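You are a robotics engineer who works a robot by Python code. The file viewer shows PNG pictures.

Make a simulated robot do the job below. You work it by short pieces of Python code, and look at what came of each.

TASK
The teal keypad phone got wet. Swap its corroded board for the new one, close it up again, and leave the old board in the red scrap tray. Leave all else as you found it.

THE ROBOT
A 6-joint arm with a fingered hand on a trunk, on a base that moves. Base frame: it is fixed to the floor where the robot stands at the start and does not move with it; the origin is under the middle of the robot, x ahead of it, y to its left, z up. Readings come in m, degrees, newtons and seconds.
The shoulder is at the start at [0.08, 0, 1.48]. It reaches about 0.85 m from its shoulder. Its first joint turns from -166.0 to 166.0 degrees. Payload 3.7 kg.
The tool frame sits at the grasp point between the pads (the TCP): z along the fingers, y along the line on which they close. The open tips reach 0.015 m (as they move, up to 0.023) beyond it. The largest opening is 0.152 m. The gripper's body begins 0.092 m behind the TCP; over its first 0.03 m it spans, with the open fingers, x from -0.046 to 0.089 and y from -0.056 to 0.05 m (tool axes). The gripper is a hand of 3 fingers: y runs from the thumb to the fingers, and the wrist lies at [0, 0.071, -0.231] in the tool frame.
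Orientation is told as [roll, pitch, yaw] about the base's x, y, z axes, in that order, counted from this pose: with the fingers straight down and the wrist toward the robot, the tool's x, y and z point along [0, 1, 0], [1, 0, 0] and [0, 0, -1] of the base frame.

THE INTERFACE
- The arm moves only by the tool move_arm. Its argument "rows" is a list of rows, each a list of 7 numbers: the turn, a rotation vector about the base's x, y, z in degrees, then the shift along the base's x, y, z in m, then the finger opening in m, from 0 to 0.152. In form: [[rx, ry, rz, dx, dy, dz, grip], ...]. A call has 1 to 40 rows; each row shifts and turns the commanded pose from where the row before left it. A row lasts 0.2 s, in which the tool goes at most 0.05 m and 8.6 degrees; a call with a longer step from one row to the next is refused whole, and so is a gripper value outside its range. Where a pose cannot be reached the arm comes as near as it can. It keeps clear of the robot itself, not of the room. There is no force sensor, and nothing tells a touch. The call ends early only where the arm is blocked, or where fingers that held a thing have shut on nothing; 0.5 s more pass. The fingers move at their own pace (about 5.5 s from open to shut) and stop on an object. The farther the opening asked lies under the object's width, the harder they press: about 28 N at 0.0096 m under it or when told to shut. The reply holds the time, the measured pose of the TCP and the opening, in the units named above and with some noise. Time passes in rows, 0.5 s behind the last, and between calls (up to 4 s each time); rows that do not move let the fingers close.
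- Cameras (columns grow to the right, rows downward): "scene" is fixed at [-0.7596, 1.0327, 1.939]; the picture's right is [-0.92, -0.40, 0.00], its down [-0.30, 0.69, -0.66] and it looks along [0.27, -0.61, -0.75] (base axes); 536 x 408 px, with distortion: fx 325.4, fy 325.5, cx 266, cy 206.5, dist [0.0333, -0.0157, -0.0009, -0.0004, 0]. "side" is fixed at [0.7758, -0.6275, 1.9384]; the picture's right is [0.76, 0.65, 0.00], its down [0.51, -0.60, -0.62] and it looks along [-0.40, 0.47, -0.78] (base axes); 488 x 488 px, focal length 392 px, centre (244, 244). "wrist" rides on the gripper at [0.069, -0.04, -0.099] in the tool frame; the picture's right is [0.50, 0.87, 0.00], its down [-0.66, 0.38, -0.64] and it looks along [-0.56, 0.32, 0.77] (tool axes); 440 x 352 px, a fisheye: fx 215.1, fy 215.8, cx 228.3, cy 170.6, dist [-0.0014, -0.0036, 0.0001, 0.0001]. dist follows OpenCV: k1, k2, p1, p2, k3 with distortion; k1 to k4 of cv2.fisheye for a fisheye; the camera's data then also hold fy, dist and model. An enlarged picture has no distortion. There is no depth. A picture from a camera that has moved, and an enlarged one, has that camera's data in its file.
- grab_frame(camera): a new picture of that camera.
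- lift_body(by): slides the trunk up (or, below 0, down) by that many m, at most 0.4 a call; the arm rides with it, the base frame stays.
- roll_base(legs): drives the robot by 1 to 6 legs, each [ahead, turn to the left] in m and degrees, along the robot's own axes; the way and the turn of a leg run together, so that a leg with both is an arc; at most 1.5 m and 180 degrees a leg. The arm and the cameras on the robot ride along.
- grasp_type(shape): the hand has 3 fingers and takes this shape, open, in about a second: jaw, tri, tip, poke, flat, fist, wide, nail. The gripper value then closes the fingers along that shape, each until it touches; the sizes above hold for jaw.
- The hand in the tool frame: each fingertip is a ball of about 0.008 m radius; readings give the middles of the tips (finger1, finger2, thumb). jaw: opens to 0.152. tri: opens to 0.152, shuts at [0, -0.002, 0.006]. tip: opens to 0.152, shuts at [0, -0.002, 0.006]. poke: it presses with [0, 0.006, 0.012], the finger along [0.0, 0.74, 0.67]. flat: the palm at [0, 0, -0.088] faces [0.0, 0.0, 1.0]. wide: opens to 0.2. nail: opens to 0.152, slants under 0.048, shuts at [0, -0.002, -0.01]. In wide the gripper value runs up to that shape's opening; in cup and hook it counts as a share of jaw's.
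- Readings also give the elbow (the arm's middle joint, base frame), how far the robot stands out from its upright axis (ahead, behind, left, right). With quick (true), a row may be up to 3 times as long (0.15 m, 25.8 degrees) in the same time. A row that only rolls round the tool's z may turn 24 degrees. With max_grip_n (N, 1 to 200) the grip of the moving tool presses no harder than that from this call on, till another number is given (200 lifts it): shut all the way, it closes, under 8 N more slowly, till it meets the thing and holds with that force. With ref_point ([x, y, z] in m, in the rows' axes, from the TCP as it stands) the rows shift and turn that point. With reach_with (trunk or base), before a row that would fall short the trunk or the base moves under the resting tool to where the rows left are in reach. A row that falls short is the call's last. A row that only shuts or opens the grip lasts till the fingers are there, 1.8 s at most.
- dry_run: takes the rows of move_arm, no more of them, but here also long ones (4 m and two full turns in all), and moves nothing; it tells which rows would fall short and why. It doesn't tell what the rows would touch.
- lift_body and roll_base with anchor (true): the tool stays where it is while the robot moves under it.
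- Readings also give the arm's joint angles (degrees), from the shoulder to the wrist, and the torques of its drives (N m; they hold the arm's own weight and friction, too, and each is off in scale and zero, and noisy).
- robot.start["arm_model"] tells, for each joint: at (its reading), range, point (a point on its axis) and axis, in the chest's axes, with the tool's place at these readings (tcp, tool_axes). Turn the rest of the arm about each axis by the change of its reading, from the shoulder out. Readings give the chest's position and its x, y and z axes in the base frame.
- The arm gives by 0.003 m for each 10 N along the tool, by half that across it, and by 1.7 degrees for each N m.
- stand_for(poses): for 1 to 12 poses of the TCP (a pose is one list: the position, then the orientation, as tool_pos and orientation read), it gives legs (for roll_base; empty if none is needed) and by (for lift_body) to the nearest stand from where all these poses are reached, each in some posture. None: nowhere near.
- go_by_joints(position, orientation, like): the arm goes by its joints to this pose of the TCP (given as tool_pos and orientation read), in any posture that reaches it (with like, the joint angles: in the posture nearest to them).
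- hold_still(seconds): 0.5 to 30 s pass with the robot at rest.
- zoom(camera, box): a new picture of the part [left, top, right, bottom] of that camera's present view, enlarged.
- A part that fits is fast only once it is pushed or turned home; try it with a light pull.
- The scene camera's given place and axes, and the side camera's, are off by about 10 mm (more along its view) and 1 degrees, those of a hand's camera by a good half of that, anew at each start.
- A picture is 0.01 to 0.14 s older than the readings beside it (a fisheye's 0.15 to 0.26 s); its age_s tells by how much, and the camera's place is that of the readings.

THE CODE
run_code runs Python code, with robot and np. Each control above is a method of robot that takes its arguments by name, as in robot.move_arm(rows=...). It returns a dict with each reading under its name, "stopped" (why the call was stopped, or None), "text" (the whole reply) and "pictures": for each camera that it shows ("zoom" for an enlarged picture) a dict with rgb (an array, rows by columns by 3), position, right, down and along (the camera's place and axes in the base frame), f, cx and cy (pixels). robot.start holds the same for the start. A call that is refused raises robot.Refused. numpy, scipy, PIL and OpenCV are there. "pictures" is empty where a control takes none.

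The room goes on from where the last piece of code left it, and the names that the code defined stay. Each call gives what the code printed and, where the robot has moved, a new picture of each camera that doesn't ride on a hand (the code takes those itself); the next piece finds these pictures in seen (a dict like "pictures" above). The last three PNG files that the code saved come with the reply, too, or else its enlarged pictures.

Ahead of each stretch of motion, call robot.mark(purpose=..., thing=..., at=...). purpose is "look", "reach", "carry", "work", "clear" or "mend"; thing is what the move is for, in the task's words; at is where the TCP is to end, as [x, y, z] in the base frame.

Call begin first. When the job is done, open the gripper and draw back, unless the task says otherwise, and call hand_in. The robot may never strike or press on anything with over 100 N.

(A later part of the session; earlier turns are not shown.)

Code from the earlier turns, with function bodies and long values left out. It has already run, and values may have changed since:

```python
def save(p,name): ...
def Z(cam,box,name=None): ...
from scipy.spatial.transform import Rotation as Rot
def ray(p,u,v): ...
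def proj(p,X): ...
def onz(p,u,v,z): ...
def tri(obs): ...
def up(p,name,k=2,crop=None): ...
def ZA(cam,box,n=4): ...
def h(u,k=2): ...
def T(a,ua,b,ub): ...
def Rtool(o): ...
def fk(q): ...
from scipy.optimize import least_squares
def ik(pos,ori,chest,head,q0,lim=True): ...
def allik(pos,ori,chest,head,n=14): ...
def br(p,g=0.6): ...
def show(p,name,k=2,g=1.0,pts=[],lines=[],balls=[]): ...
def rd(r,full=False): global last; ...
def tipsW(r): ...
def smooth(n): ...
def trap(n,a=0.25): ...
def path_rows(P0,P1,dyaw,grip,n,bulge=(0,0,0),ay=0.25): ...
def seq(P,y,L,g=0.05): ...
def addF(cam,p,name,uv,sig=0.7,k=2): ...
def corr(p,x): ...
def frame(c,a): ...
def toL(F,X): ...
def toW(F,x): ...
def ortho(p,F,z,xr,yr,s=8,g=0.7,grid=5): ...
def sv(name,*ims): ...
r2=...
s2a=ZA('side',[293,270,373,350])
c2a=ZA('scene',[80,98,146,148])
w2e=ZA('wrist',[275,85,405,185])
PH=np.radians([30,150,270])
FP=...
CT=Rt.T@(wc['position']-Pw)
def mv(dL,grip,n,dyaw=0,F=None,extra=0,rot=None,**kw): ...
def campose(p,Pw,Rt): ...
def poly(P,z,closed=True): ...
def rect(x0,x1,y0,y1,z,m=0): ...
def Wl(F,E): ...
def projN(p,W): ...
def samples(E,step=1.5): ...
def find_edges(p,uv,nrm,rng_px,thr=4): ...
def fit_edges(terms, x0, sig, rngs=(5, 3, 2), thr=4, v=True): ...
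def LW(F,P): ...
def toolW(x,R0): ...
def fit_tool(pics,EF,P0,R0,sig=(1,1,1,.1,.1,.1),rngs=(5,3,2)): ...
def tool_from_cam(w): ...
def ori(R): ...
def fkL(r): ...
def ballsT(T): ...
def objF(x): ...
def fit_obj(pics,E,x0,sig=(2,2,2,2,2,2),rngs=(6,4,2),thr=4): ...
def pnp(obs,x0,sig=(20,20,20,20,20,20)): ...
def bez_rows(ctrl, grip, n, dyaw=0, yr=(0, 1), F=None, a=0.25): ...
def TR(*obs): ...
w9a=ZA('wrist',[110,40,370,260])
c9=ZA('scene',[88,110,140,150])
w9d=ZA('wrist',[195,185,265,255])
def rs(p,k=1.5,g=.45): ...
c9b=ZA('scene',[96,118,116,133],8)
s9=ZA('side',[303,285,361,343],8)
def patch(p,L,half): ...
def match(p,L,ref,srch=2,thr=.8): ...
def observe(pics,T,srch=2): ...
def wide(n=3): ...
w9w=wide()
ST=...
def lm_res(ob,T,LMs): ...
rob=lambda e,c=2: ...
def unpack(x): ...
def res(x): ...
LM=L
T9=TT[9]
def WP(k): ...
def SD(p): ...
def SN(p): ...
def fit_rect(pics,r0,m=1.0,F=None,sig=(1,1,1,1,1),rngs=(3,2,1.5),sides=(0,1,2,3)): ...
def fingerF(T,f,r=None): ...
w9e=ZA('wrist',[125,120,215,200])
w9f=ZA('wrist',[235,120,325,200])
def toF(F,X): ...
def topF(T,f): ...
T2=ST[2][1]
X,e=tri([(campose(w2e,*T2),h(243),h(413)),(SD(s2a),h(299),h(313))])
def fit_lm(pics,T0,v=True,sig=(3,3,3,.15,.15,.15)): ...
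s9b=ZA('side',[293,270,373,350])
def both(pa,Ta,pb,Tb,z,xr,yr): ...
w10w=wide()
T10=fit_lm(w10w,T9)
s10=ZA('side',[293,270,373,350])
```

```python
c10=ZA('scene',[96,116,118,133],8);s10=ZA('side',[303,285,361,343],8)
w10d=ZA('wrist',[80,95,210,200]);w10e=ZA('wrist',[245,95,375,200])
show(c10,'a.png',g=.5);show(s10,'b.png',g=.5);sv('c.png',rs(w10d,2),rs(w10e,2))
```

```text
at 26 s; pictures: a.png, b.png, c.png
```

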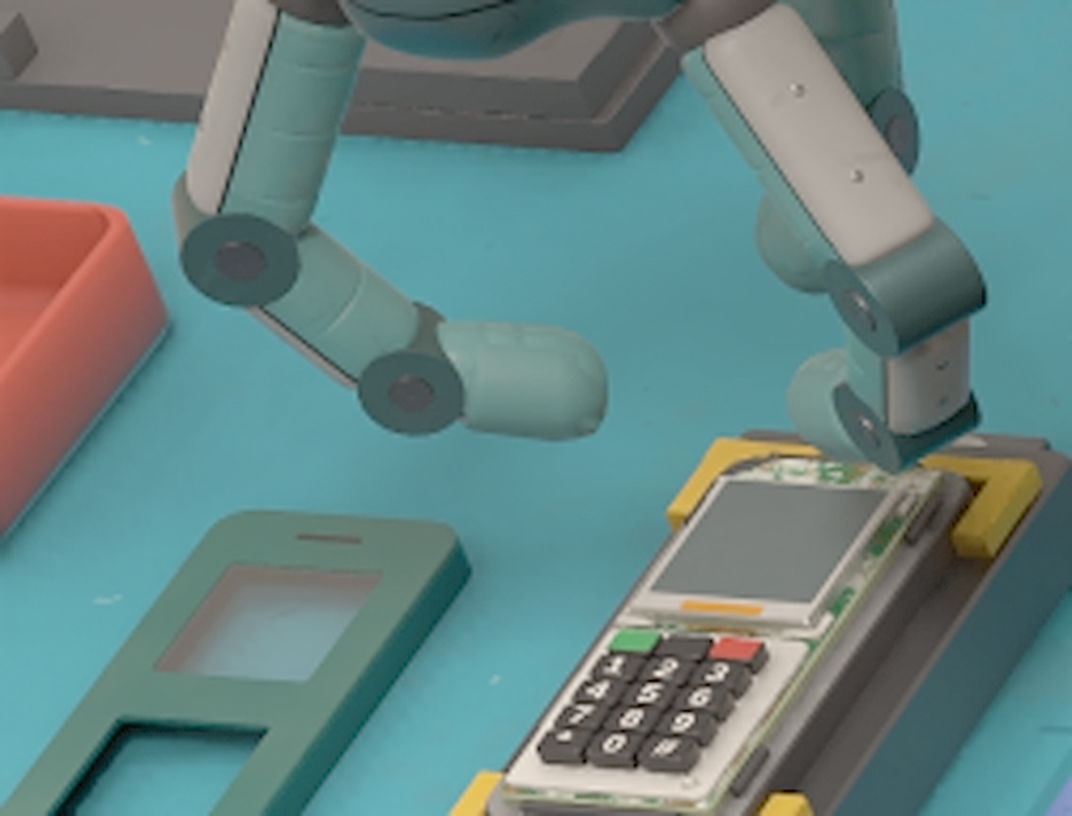

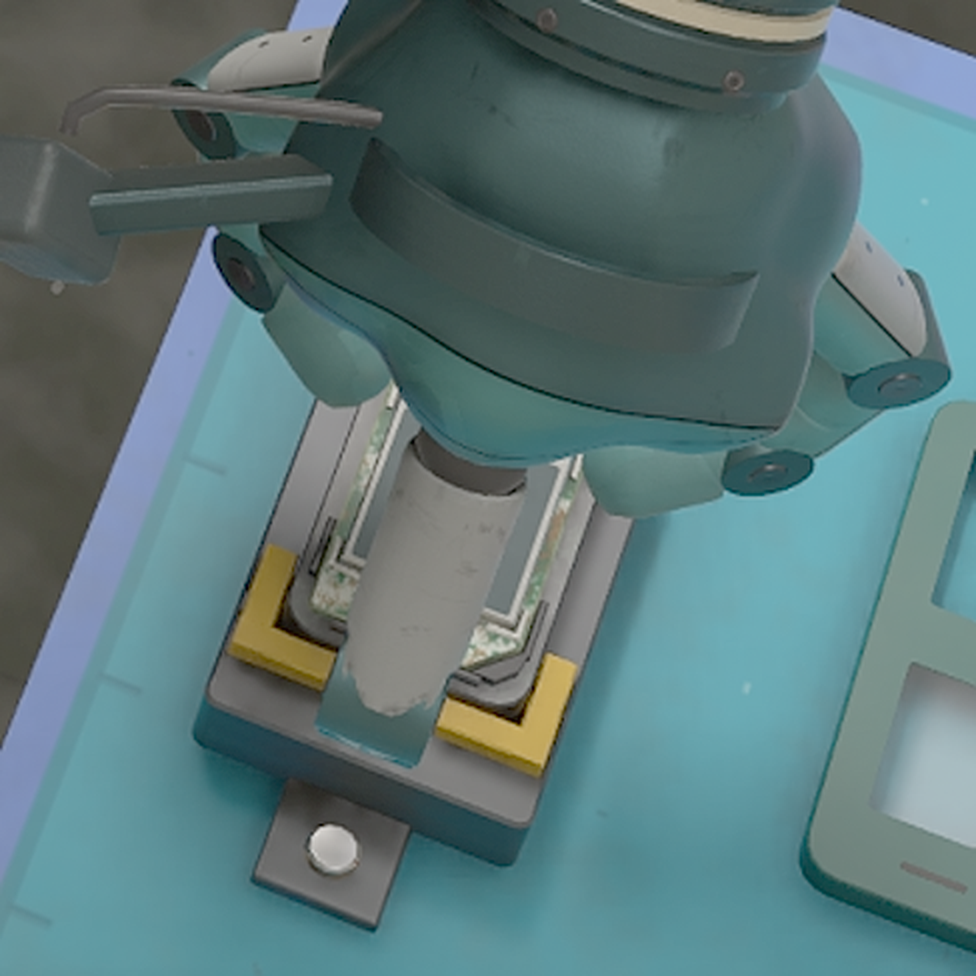

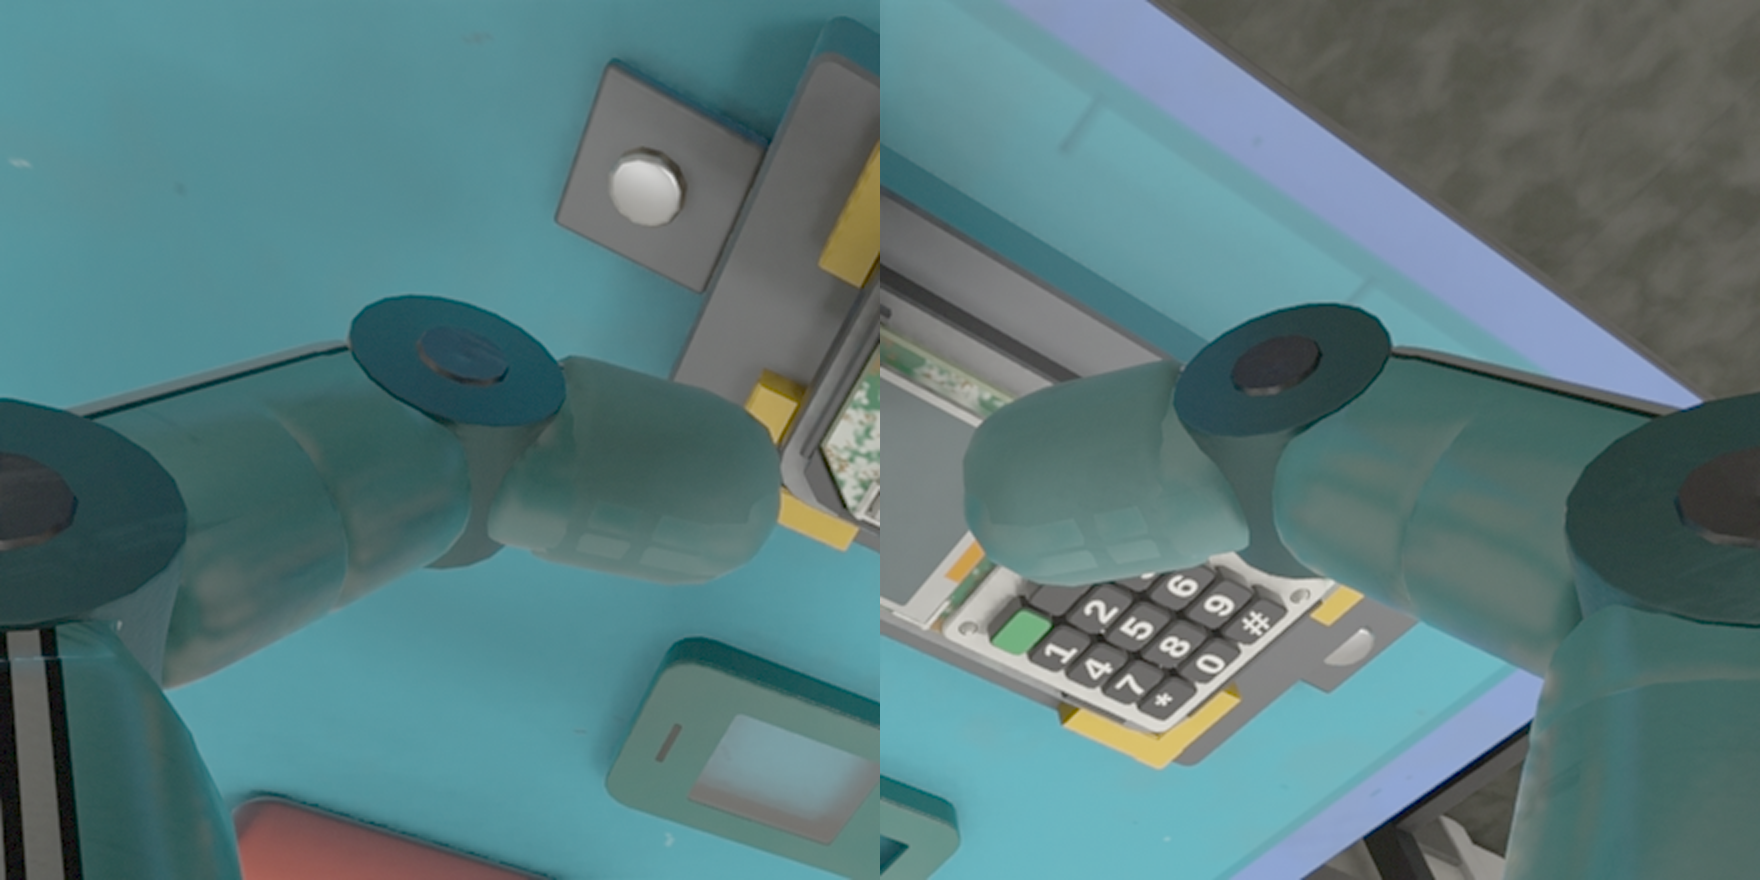

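```python
A=SN(c10);B=SD(s10);WD=campose(w10d,*T10);WE=campose(w10e,*T10);WA=campose(w9a,*T10)
PIN2=[(A,2,(410,393),1,1,-1),(A,2,(239,260),1,0,-1),(A,2,(864,428),0,1,1),(A,2,(861,309),0,0,1),(B,2,(243,271),0,1,-1),(B,2,(202,124),0,0,-1),(B,2,(768,472),1,1,1),(B,2,(899,384),1,0,1),(WD,2,(464,352),2,1,1),(WE,2,(394,362),0,1,-1),(WA,2.5,(1055,595),0,0,-1)]
NA=[(A,2,(596,430),1,-1),(B,2,(612,514),1,1),(B,2,(354,405),0,-1),(WD,2,(741,406),2,1)]
NW=[(campose(w9d,*T10),proj(campose(w9d,*T9),toW(topF(T9,1),[3.0,5.6,-8])),1),(campose(w9d,*T10),proj(campose(w9d,*T9),toW(topF(T9,1),[3.5,-5.6,-8])),-1)]
def fpt(f,r,z,w):
    a=PH[f];return np.array([r*np.cos(a)-w*np.sin(a),r*np.sin(a)+w*np.cos(a),z])/1000
def res(x):
    P0_=T10[0]+T10[1]@np.r_[x[:2],0]/1000;R_=T10[1]@Rot.from_rotvec(np.radians(x[2:5])).as_matrix();J=x[5:14].reshape(3,3)
    o=[x[2:5]/.2]
    for p,k,uv,f,j,sd in PIN2: o.append((proj(p,P0_+R_@fpt(f,J[j,0],J[j,1],sd*J[j,2]))-[h(uv[0],k),h(uv[1],k)])/.8)
    for p,k,uv,f,sd in NA: o.append((proj(p,P0_+R_@fpt(f,J[2,0],J[2,1],sd*J[2,2]))-[h(uv[0],k),h(uv[1],k)])/2)
    for p,uv,sd in NW: o.append((proj(p,P0_+R_@fpt(1,J[2,0],J[2,1],sd*J[2,2]))-uv)/3)
    return np.concatenate(o)
S=least_squares(res,[0,0,0,0,0,70,-47,10,50,-18,9,26,-1,5.6]);print(S.x.round(2),S.cost,S.fun.round(1))
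```

```text
[  0.72  -0.3   -0.25  -0.04   0.13  67.8  -48.72   8.73  51.5  -17.91
   8.43  27.5   -1.46   5.19] 56.487879387512734 [-1.3 -0.2  0.7 -0.  -0.6  0.7 -1.4  0.9  1.2  1.2 -0.1 -2.6  1.3 -0.8
 -1.1  0.6  3.7 -0.   2.5  0.5  3.5  1.  -0.4 -0.3  0.5 -1.4  0.6  0.3
  0.5 -6.4 -0.   3.1  2.   1.  -0.4 -1.3  0.7]
at 26 s; pictures: none, as the robot has not moved
```

```python
dT=np.array([0.6,-0.2,0])/1000
CT=CT-dT
for k in ST: ST[k]=(ST[k][0],(ST[k][1][0]+ST[k][1][1]@dT,ST[k][1][1]))
T10=(T10[0]+T10[1]@dT,T10[1]);TC=T10
def go(rows,settle=2,**kw):
    global TC
    rows=rows+[[0,0,0,0,0,0,rows[-1][6]]]*settle
    r=robot.move_arm(rows=rows,**kw);rd(r)
    P,R=TC
    for w in rows: P=P+np.array(w[3:6]);R=Rot.from_rotvec(np.radians(w[:3])).as_matrix()@R
    TC=(P,R);return r
def to(L,grip,n,via=(),yaw=None,tilt=None,R=None,yr=(0,1)):
    c=toL(FP,TC[0]);ctrl=[np.array(v,float)-c for v in via]+[np.array(L,float)-c]
    rows=bez_rows(ctrl,grip,n)
    if yaw is not None: R=Rtool([0,0,yaw])
    if R is not None:
        rv=np.degrees(Rot.from_matrix(R@TC[1].T).as_rotvec());u=np.diff(np.clip((trap(n)-yr[0])/(yr[1]-yr[0]),0,1))
        for w,k in zip(rows,u): w[:3]=map(float,rv*k)
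    return rows
def locate(extra=[]):
    global TC,WW
    WW=wide(2);TC=fit_lm(WW+extra,TC);return TC
def WZ(box,n=3): return campose(ZA('wrist',box,n),*TC)
Y0=np.degrees(np.arctan2(FP[1][1,1],FP[1][0,1]));print(Y0,toL(FP,TC[0]),ori(TC[1]))
tgt=[0.25,-35.0,-4.4]
robot.mark(purpose='reach',thing="phone's display",at=toW(FP,tgt).tolist())
go(to(tgt,0.040,7,via=[(0.25,-35,5)],yaw=Y0))
locate()
w11=WZ([140,100,320,250]);show(w11,'a.png',k=2.5,g=.55)
c11=ZA('scene',[95,120,133,149]);show(c11,'b.png',g=.55)
```

```text
106.36113921964363 [ -0.4839 -33.4739  21.0989] [ -0.3391  -0.3807 106.0706]
t 27.8 pos [0.6039, -0.0393, 0.8494] [0.3, 0.2, 106.7] grip 0.0396 tips [[0.0249, 0.0134, -0.0097], [-0.0233, 0.0138, -0.0103], [0.0004, -0.0291, -0.0097]] 
 q [-57.3, -9.9, 0.0, 94.9, -38.4, -97.0, -74.0] tq [0.36, 2.27, 0.32, 3.88, -0.49, -0.11, -0.09] chest [0.317, -0.0667, 1.4786]
  lm 10 tool [  1.32 -34.69  -3.68   0.01   0.21   0.07] d [1.07 0.31 0.72] ori [  0.21  -0.01 106.43] cost 3.4 sd [0.06 0.07 0.11 0.05 0.06 0.02]
at 28 s; pictures: scene, side, a.png, b.png
```

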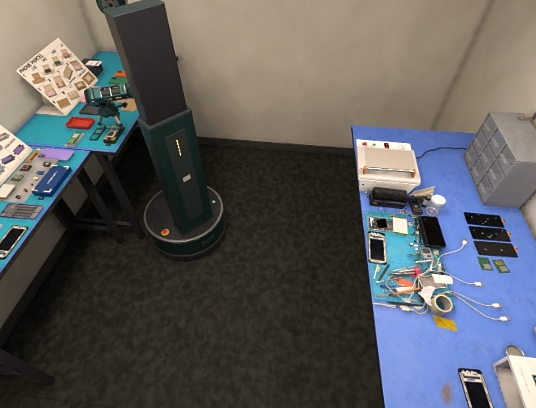

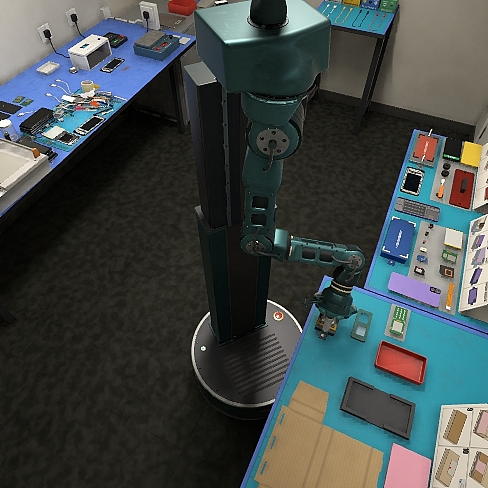

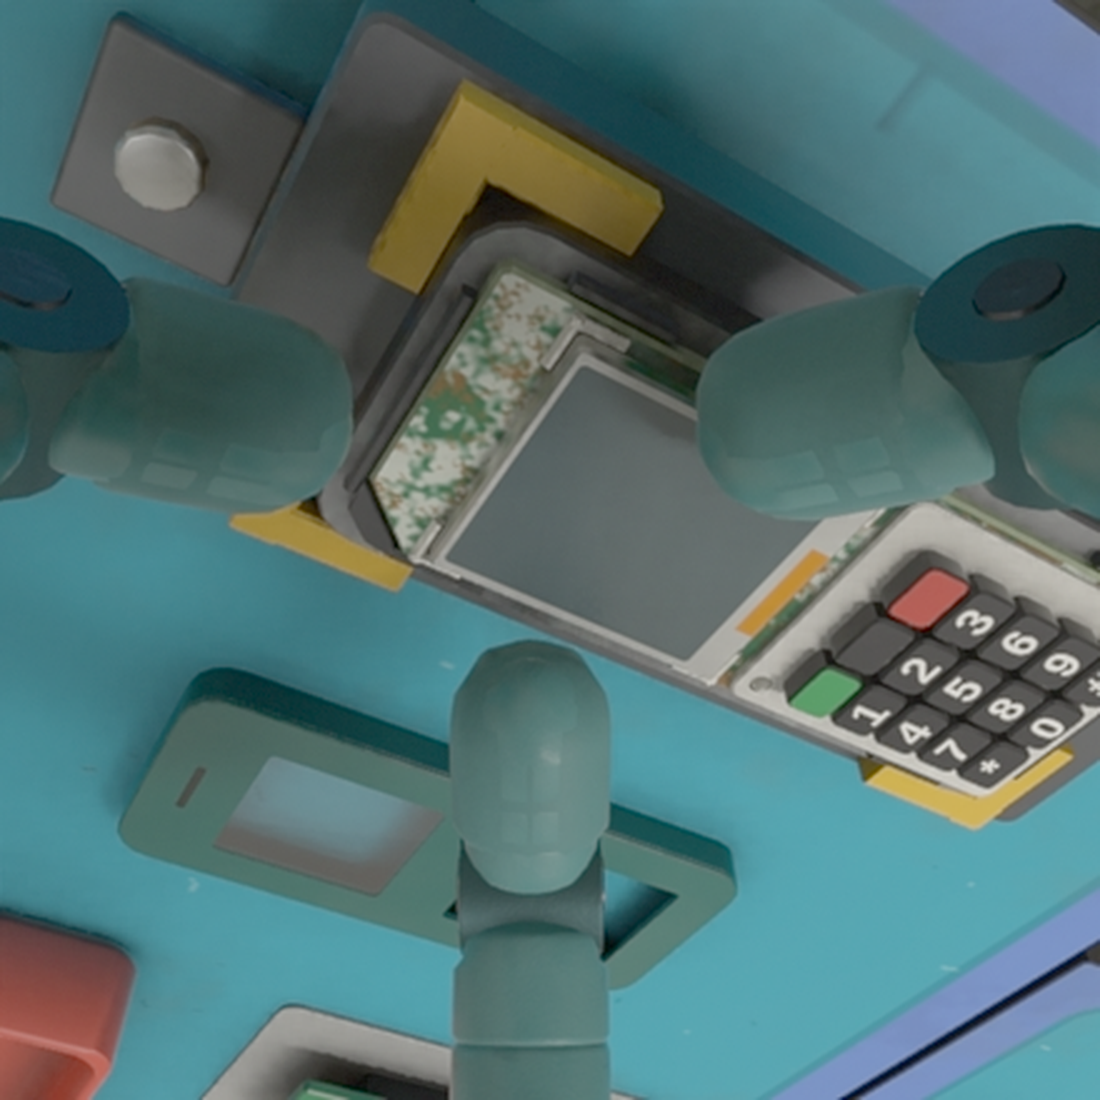

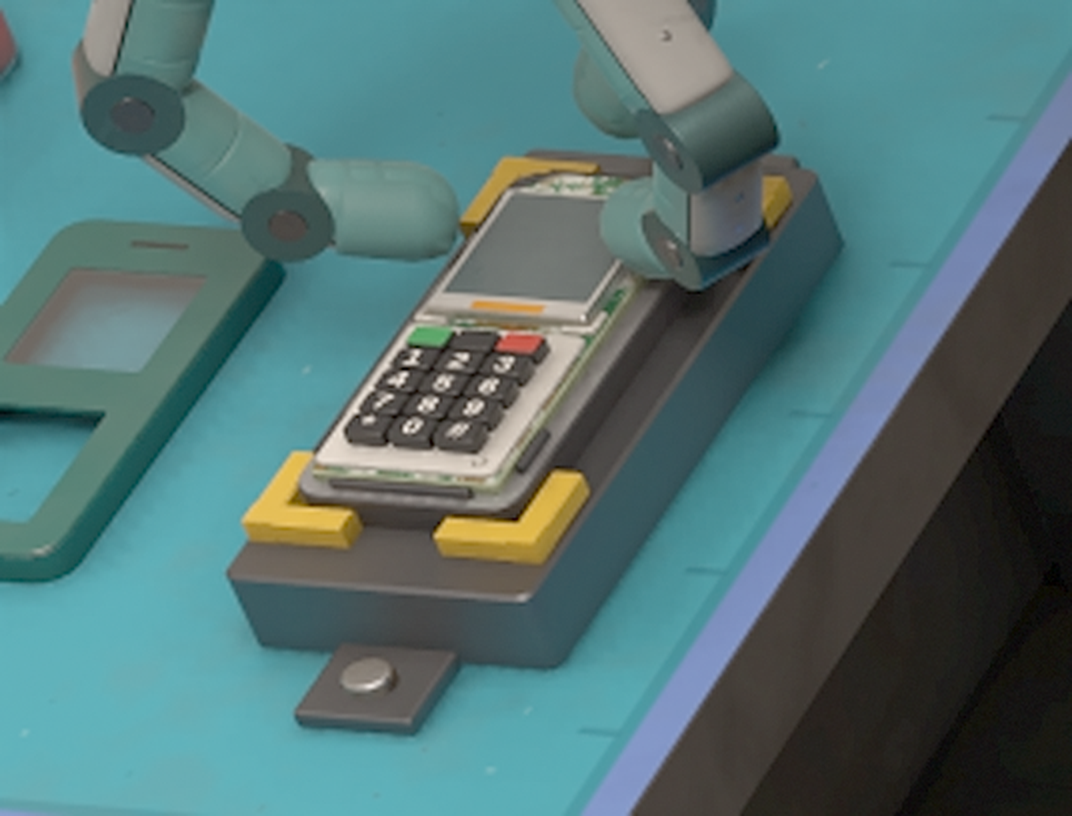

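```python
go(to(tgt,0.040,1))
locate()
w11b=WZ([215,125,305,205]);w11c=WZ([190,175,270,245])
sv('a.png',*[ortho(p,(toW(FP,[0,0,0]),FP[1]),toL(FP,TC[0])[2]+1.2,(-30,30),(-40,0),12,grid=2,g=.5) for p in (w11b,w11c)])
```

```text
t 28.5 pos [0.6027, -0.0397, 0.848] [0.3, 0.2, 106.7] grip 0.0396 tips [[0.0249, 0.0134, -0.0097], [-0.0233, 0.0138, -0.0103], [0.0004, -0.0291, -0.0097]] 
 q [-57.1, -10.1, 0.0, 95.0, -38.5, -96.9, -74.2] tq [0.29, 2.79, 0.05, 3.73, -0.44, -0.13, -0.07] chest [0.3169, -0.0668, 1.4786]
  lm 11 tool [ -0.16 -35.66  -4.39  -0.     0.06   0.01] d [-0.41 -0.66  0.01] ori [  0.27  -0.01 106.44] cost 1.3 sd [0.05 0.06 0.1  0.04 0.06 0.02]
at 29 s; pictures: scene, side, a.png
```

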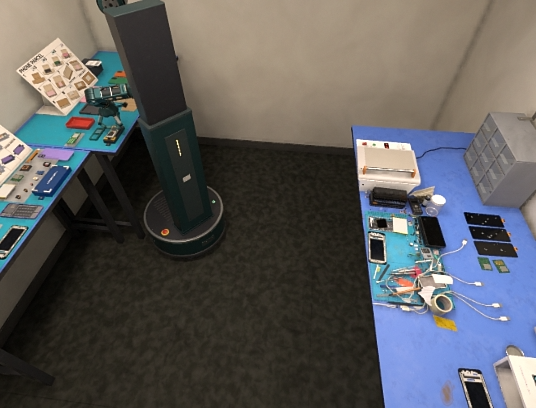

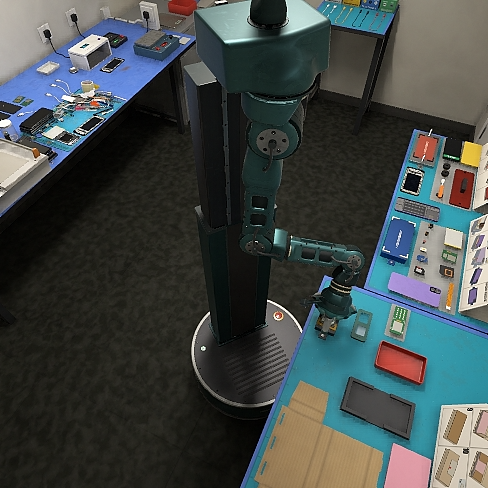

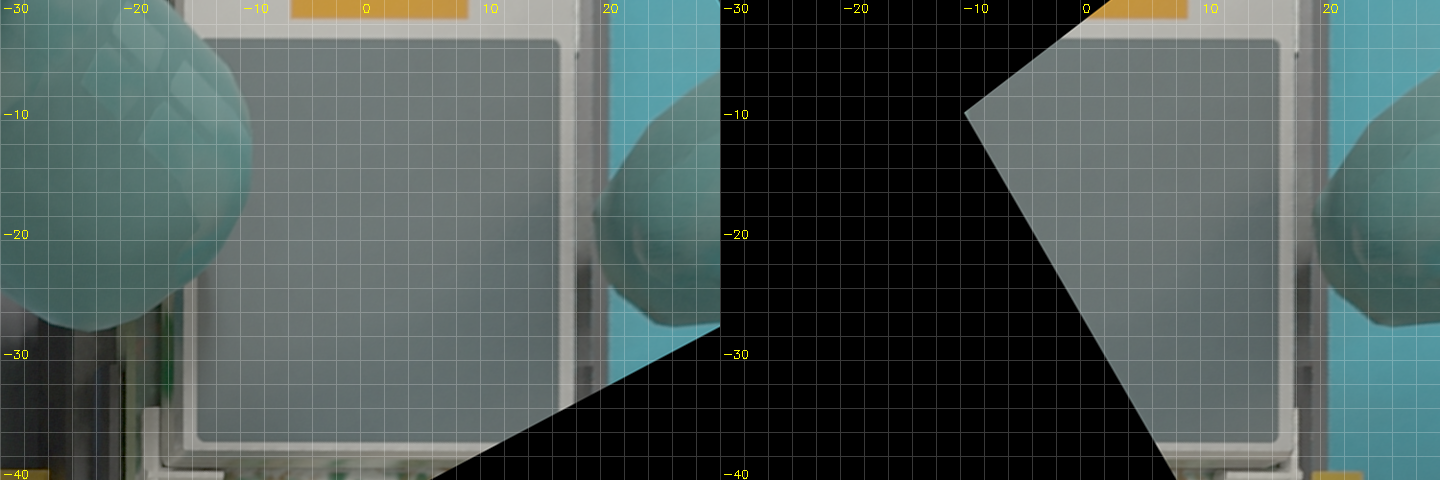

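```python
DISP=rect(-14.8,14.75,-18.27,14.67,0,1)+rect(-7.2,7.2,16.33,18.93,0,.4)[:2]+rect(-7.2,7.2,16.33,18.93,0,.4)[3:]
DOUT=rect(-16.2,16.2,-19.2,19.2,0)
go([[0,0,0,0,0,0,0.026]],max_grip_n=5)
locate()
w12=WZ([140,100,320,250]);w12b=WZ([190,130,290,230]);show(w12,'a.png',k=2.5,g=.55)
c12=SN(ZA('scene',[95,120,133,149]));show(c12,'b.png',g=.55)
xd=fit_obj([w12,w12b,c12],DISP,[0.25,-19.2,-1.47,0,0,0],rngs=(3,2))
```

```text
t 30.1 pos [0.6028, -0.0396, 0.8481] [0.3, 0.2, 106.7] grip 0.0257 tips [[0.0184, 0.0105, -0.0102], [-0.0169, 0.0109, -0.0097], [0.0003, -0.023, -0.0097]] 
 q [-57.1, -10.1, 0.0, 95.1, -38.5, -96.9, -74.2] tq [0.53, 2.53, 0.5, 3.88, -0.45, -0.14, -0.11] chest [0.3169, -0.0667, 1.4786]
  lm 11 tool [ -0.09 -35.71  -4.13   0.01  -0.02  -0.01] d [ 0.08 -0.05  0.27] ori [  0.26  -0.02 106.43] cost 1.2 sd [0.05 0.06 0.1  0.04 0.06 0.02]
  n [101, 95, 106] med px 0.26 sd [0.08 0.05 0.08 0.18 0.23 0.17]
  obj [ -0.2  -18.93  -1.52   0.59   0.25  -0.14]
at 42 s; pictures: scene, side, a.png, b.png
```

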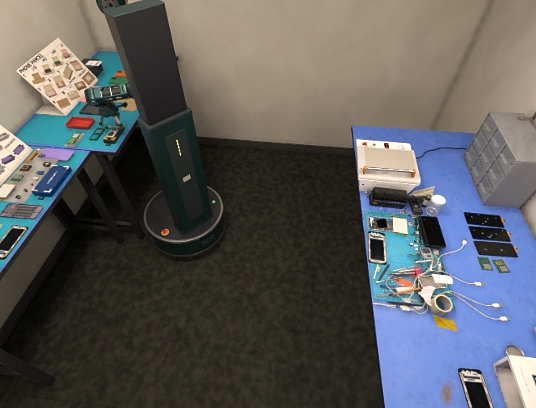

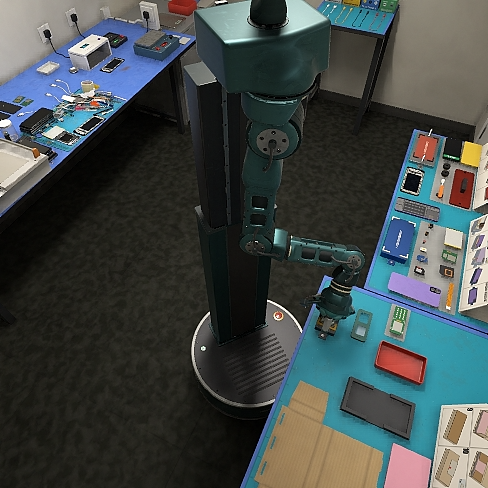

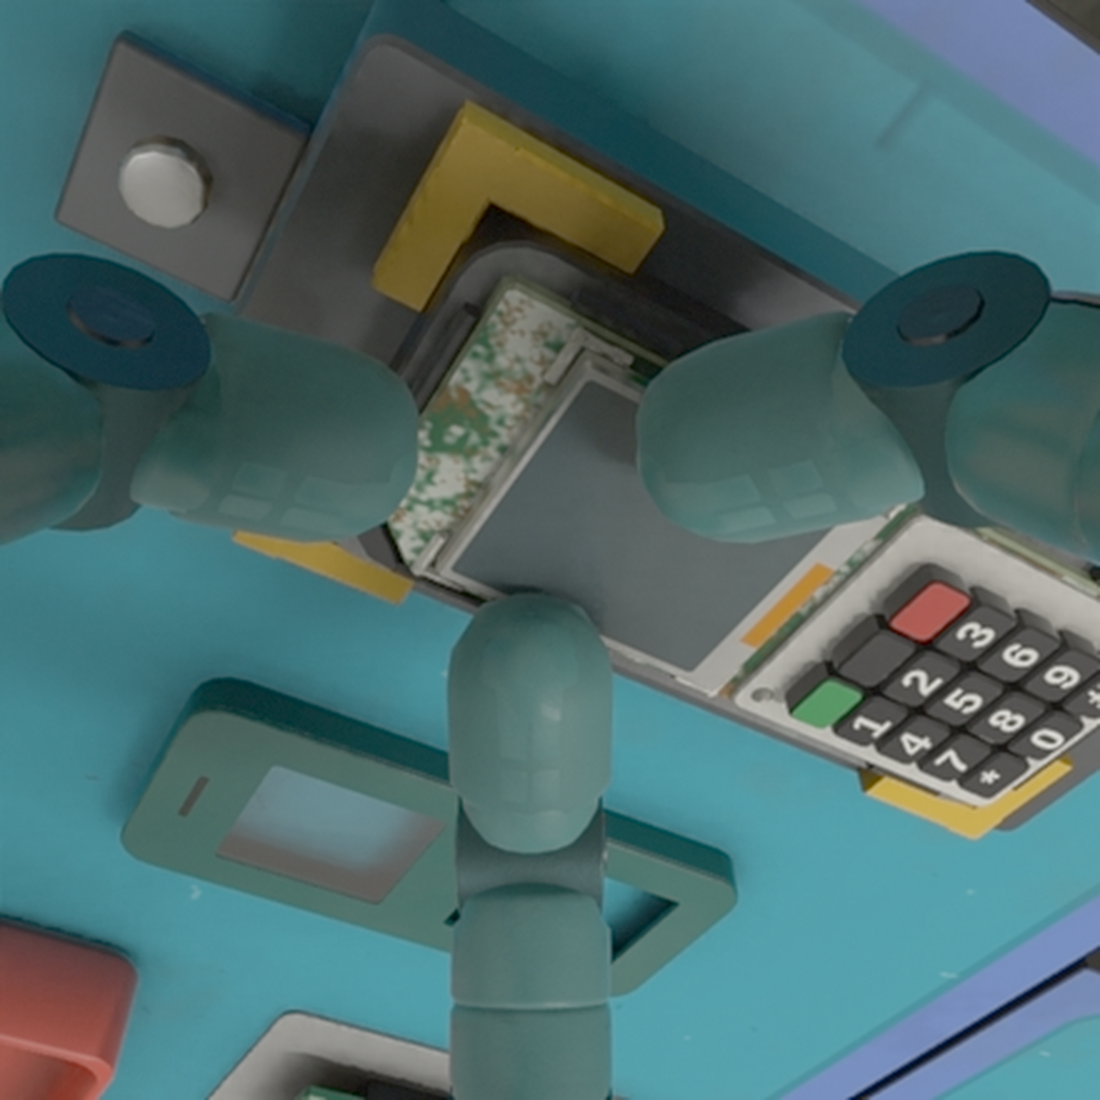

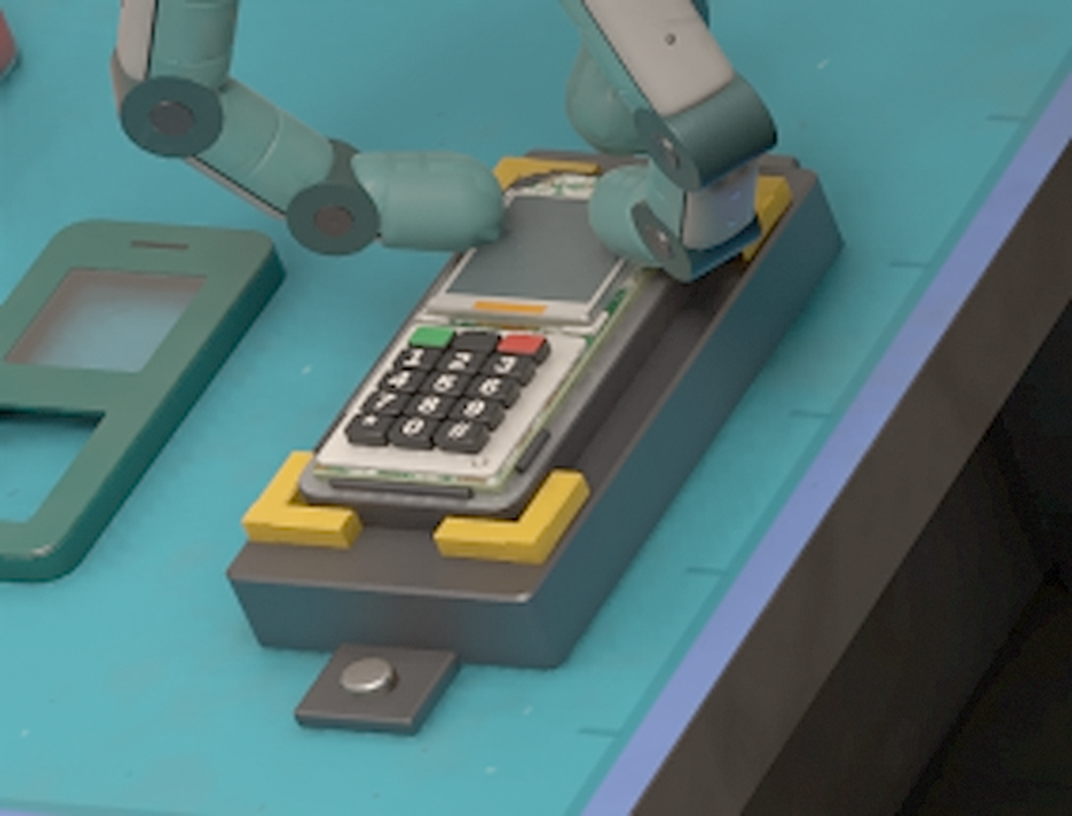

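```python
sv('a.png',*[ortho(p,FP,-1.47,(-30,30),(-44,0),14,grid=2,g=.45) for p in (w11b,w12b)])
def onplane(p,uv,k,F,w):
    o,d=ray(p,h(uv[0],k),h(uv[1],k));n=F[1][:,2];t=((F[0]-o)@n+w/1000)/(d@n);return o+t*d
def fF(T,f):
    a=PH[f];e=T[1]@np.array([np.cos(a),np.sin(a),0]);u=-T[1][:,2];return (T[0],np.array([e,u,np.cross(e,u)]).T)
T12=TC;T11=(toW(FP,[1.32,-34.69,-3.68]),TC[1])
for nm,T_,pw,pc,a,b,c in (('before',T11,w11,SN(c11),(1019,289),(25,278),(287,225)),('after',T12,w12,c12,(939,313),(111,314),(332,219))):
    pw=campose(pw,*T_)
    print(nm,'f1',toF(fF(T_,0),onplane(pw,a,2.5,fF(T_,0),-8.4)),'th',toF(fF(T_,2),onplane(pw,b,2.5,fF(T_,2),8.4)),'f2',toF(fF(T_,1),onplane(pc,c,2,fF(T_,1),-8.4)))
sv('b.png',ortho(SN(c11),fF(T11,1),0,(8,60),(-10,30),14,grid=2),ortho(c12,fF(T12,1),0,(8,60),(-10,30),14,grid=2))
```

```text
before f1 [49.6 18.1 -8.4] th [50.  17.   8.4] f2 [49.2 17.1 -8.4]
after f1 [43.6 16.6 -8.4] th [43.2 16.6  8.4] f2 [42.9 16.6 -8.4]
at 42 s; pictures: a.png, b.png
```

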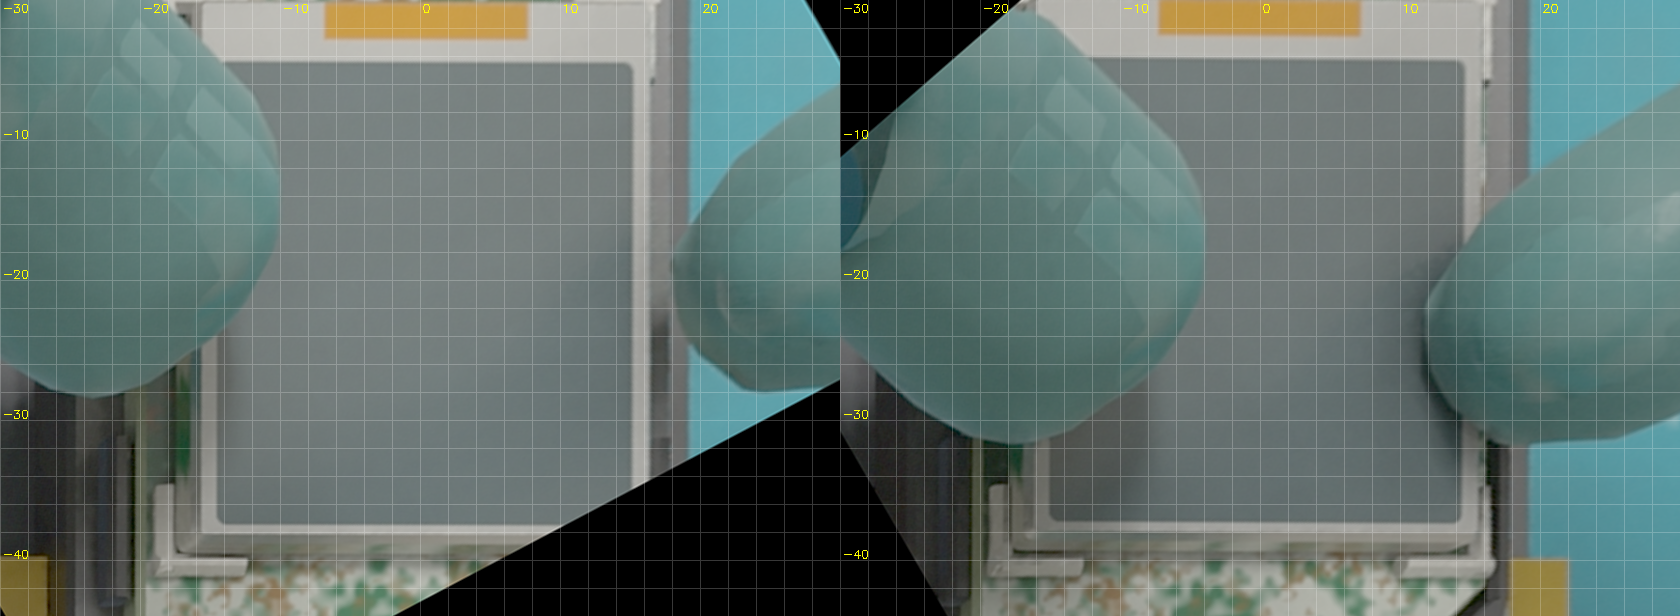

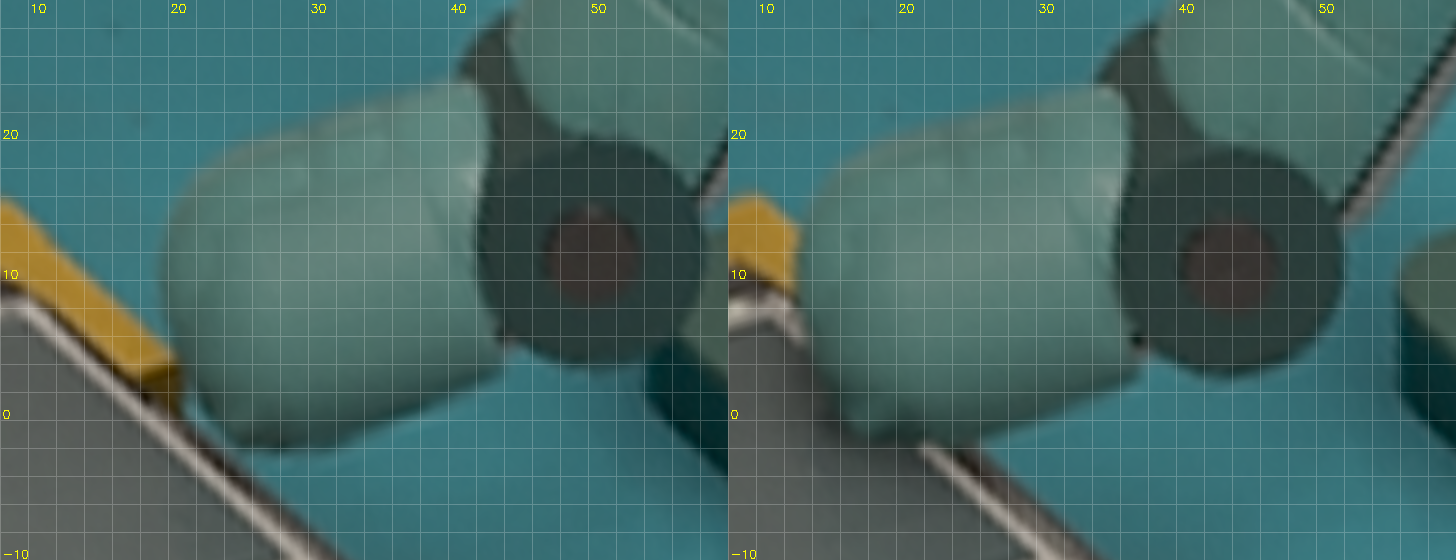

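```python
tgt=[-0.1,-34.3,-6.5]
robot.mark(purpose='mend',thing="phone's display",at=toW(FP,tgt).tolist())
TC=(toW(FP,[-0.16,-35.66,-4.39]),TC[1])
go([[0,0,0,0,0,0,0.038]]+to(tgt,0.038,2))
locate()
w13=WZ([140,100,320,250],2);w13b=WZ([190,130,290,230],2);show(w13,'b.png',k=2.5,g=.55)
c13=SN(ZA('scene',[95,120,133,149],2))
xd=fit_obj([w13,w13b,c13],DISP,[0.25,-19.2,-1.47,0,0,0],rngs=(3,2))
sv('a.png',ortho(w13b,FP,-1.47,(-30,30),(-40,0),14,grid=2,g=.45),ortho(c13,fF(TC,1),0,(8,60),(-10,30),14,grid=2))
```

```text
t 44.8 pos [0.6033, -0.0392, 0.8468] [0.3, 0.2, 106.7] grip 0.037 tips [[0.0226, 0.0133, -0.0097], [-0.0238, 0.0136, -0.0093], [-0.0003, -0.0283, -0.01]] 
 q [-57.5, -9.9, 0.0, 94.3, -38.4, -96.7, -73.6] tq [-0.25, 2.4, 0.19, 4.04, -0.44, -0.22, -0.05] chest [0.3171, -0.0666, 1.4786]
  lm 10 tool [  0.44 -34.27  -6.77  -0.01  -0.     0.01] d [ 0.54  0.03 -0.27] ori [  0.26  -0.01 106.44] cost 1.2 sd [0.06 0.06 0.1  0.04 0.06 0.02]
  n [120, 113, 110] med px 0.23 sd [0.07 0.04 0.08 0.17 0.18 0.16]
  obj [  0.31 -18.87  -1.63   0.32  -0.15  -0.06]
at 45 s; pictures: scene, side, b.png, a.png
```

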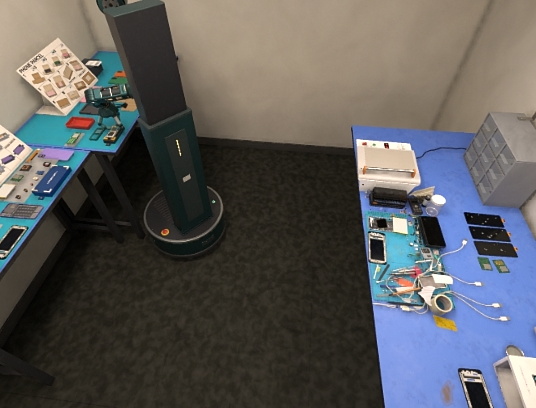

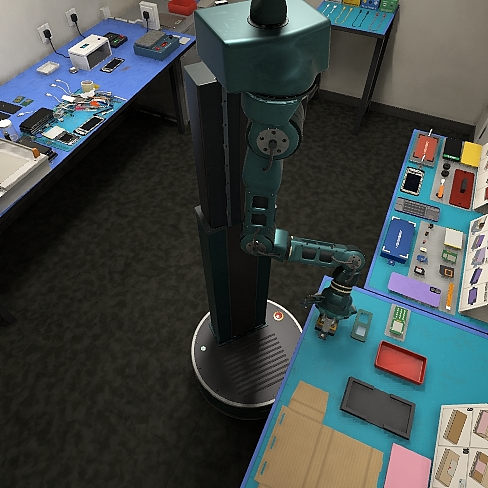

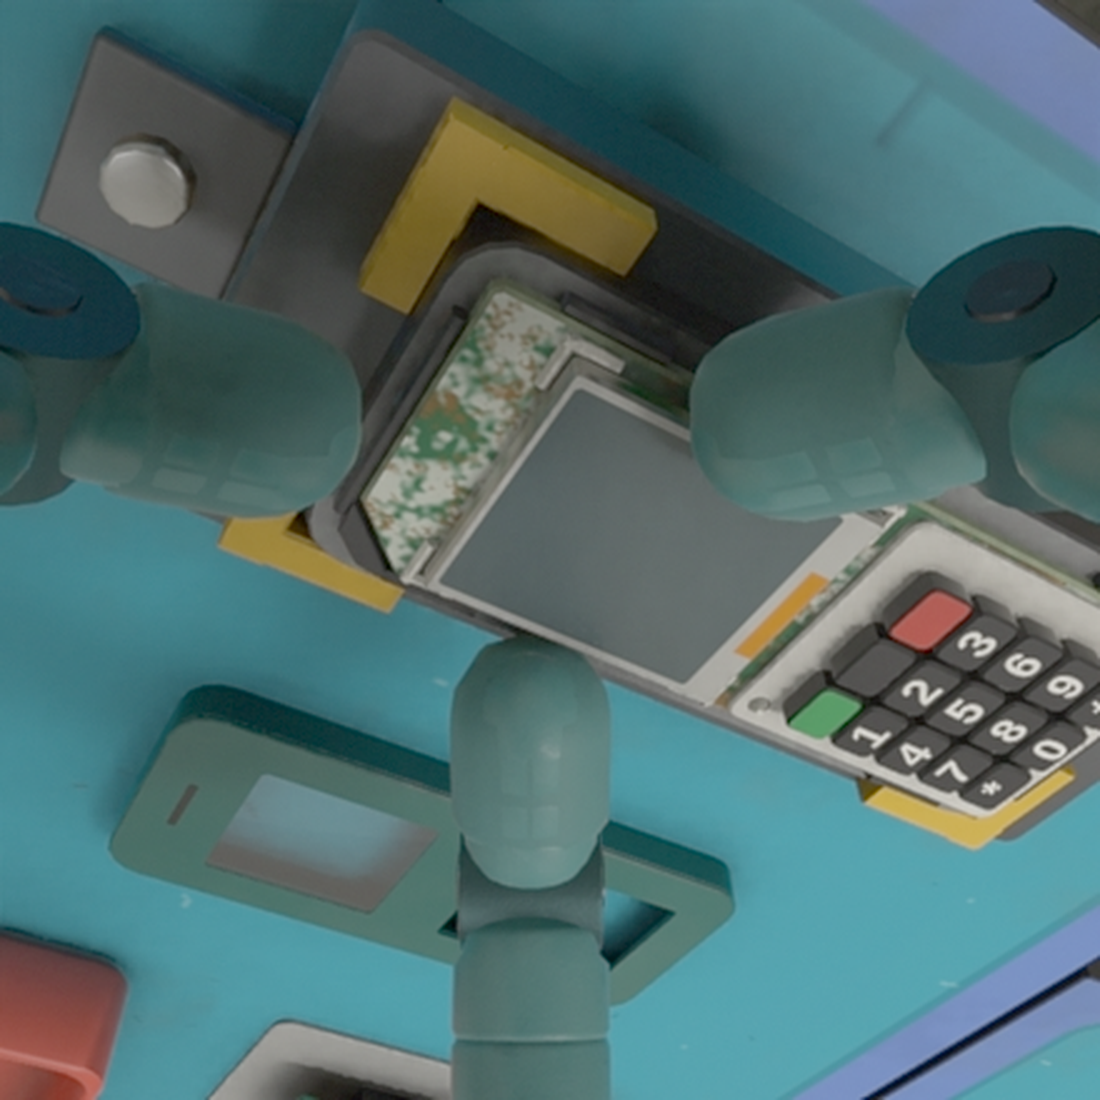

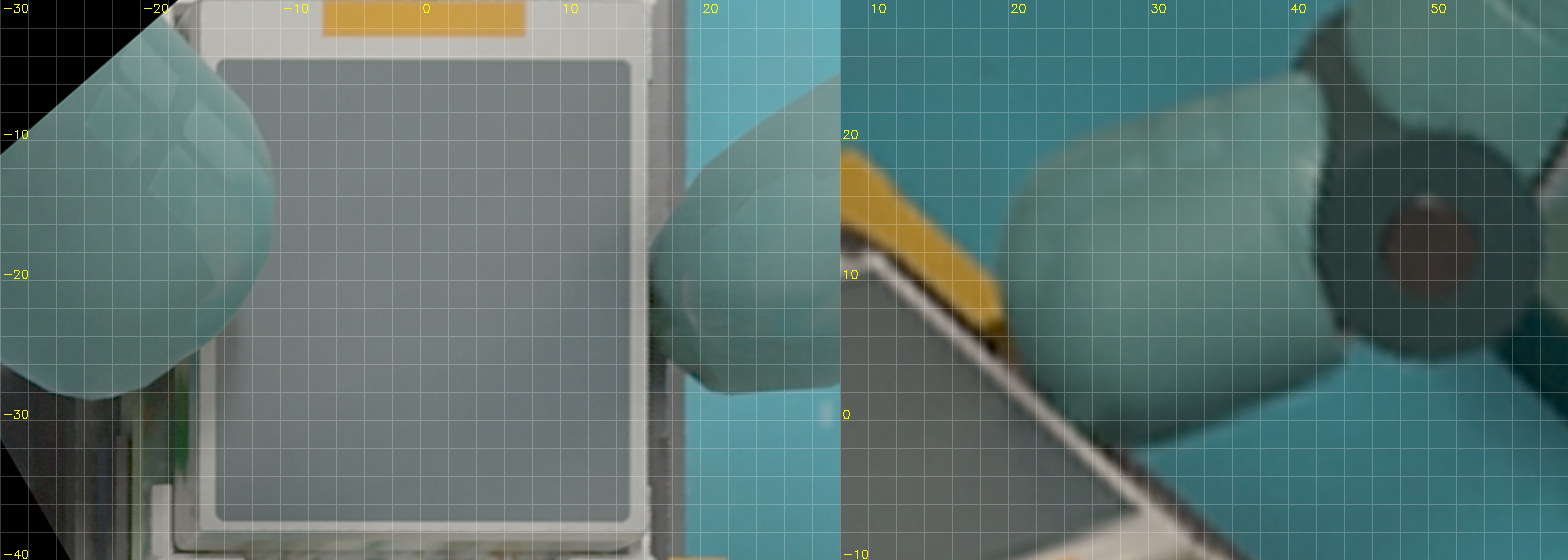

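```python
robot.mark(purpose='reach',thing="phone's display",at=toW(FP,tgt).tolist())
go([[0,0,0,0,0,0,0.027]],max_grip_n=5,settle=1)
w14=WZ([140,100,320,250],1);show(w14,'b.png',k=2.5,g=.55)
c14=SN(ZA('scene',[95,120,133,149],1))
xd=fit_obj([w14,c14],DISP,xd,rngs=(3,2))
sv('a.png',ortho(w14,FP,-1.47,(-30,30),(-40,0),14,grid=2,g=.45),ortho(c14,fF(TC,1),0,(8,60),(-10,30),14,grid=2))
```

```text
t 50.1 pos [0.6031, -0.0393, 0.8468] [0.3, 0.2, 106.7] grip 0.0327 tips [[0.0217, 0.0132, -0.01], [-0.0223, 0.0135, -0.0096], [0.0002, -0.0226, -0.0111]] 
 q [-57.5, -9.9, 0.0, 94.3, -38.4, -96.7, -73.6] tq [0.35, 2.7, 0.65, 3.78, -0.48, -0.13, -0.08] chest [0.317, -0.0667, 1.4786]
  n [82, 99] med px 0.3 sd [0.12 0.09 0.1  0.38 0.38 0.42]
  obj [  0.57 -19.1   -1.19   0.65  -0.48  -0.97]
at 50 s; pictures: scene, side, b.png, a.png
```

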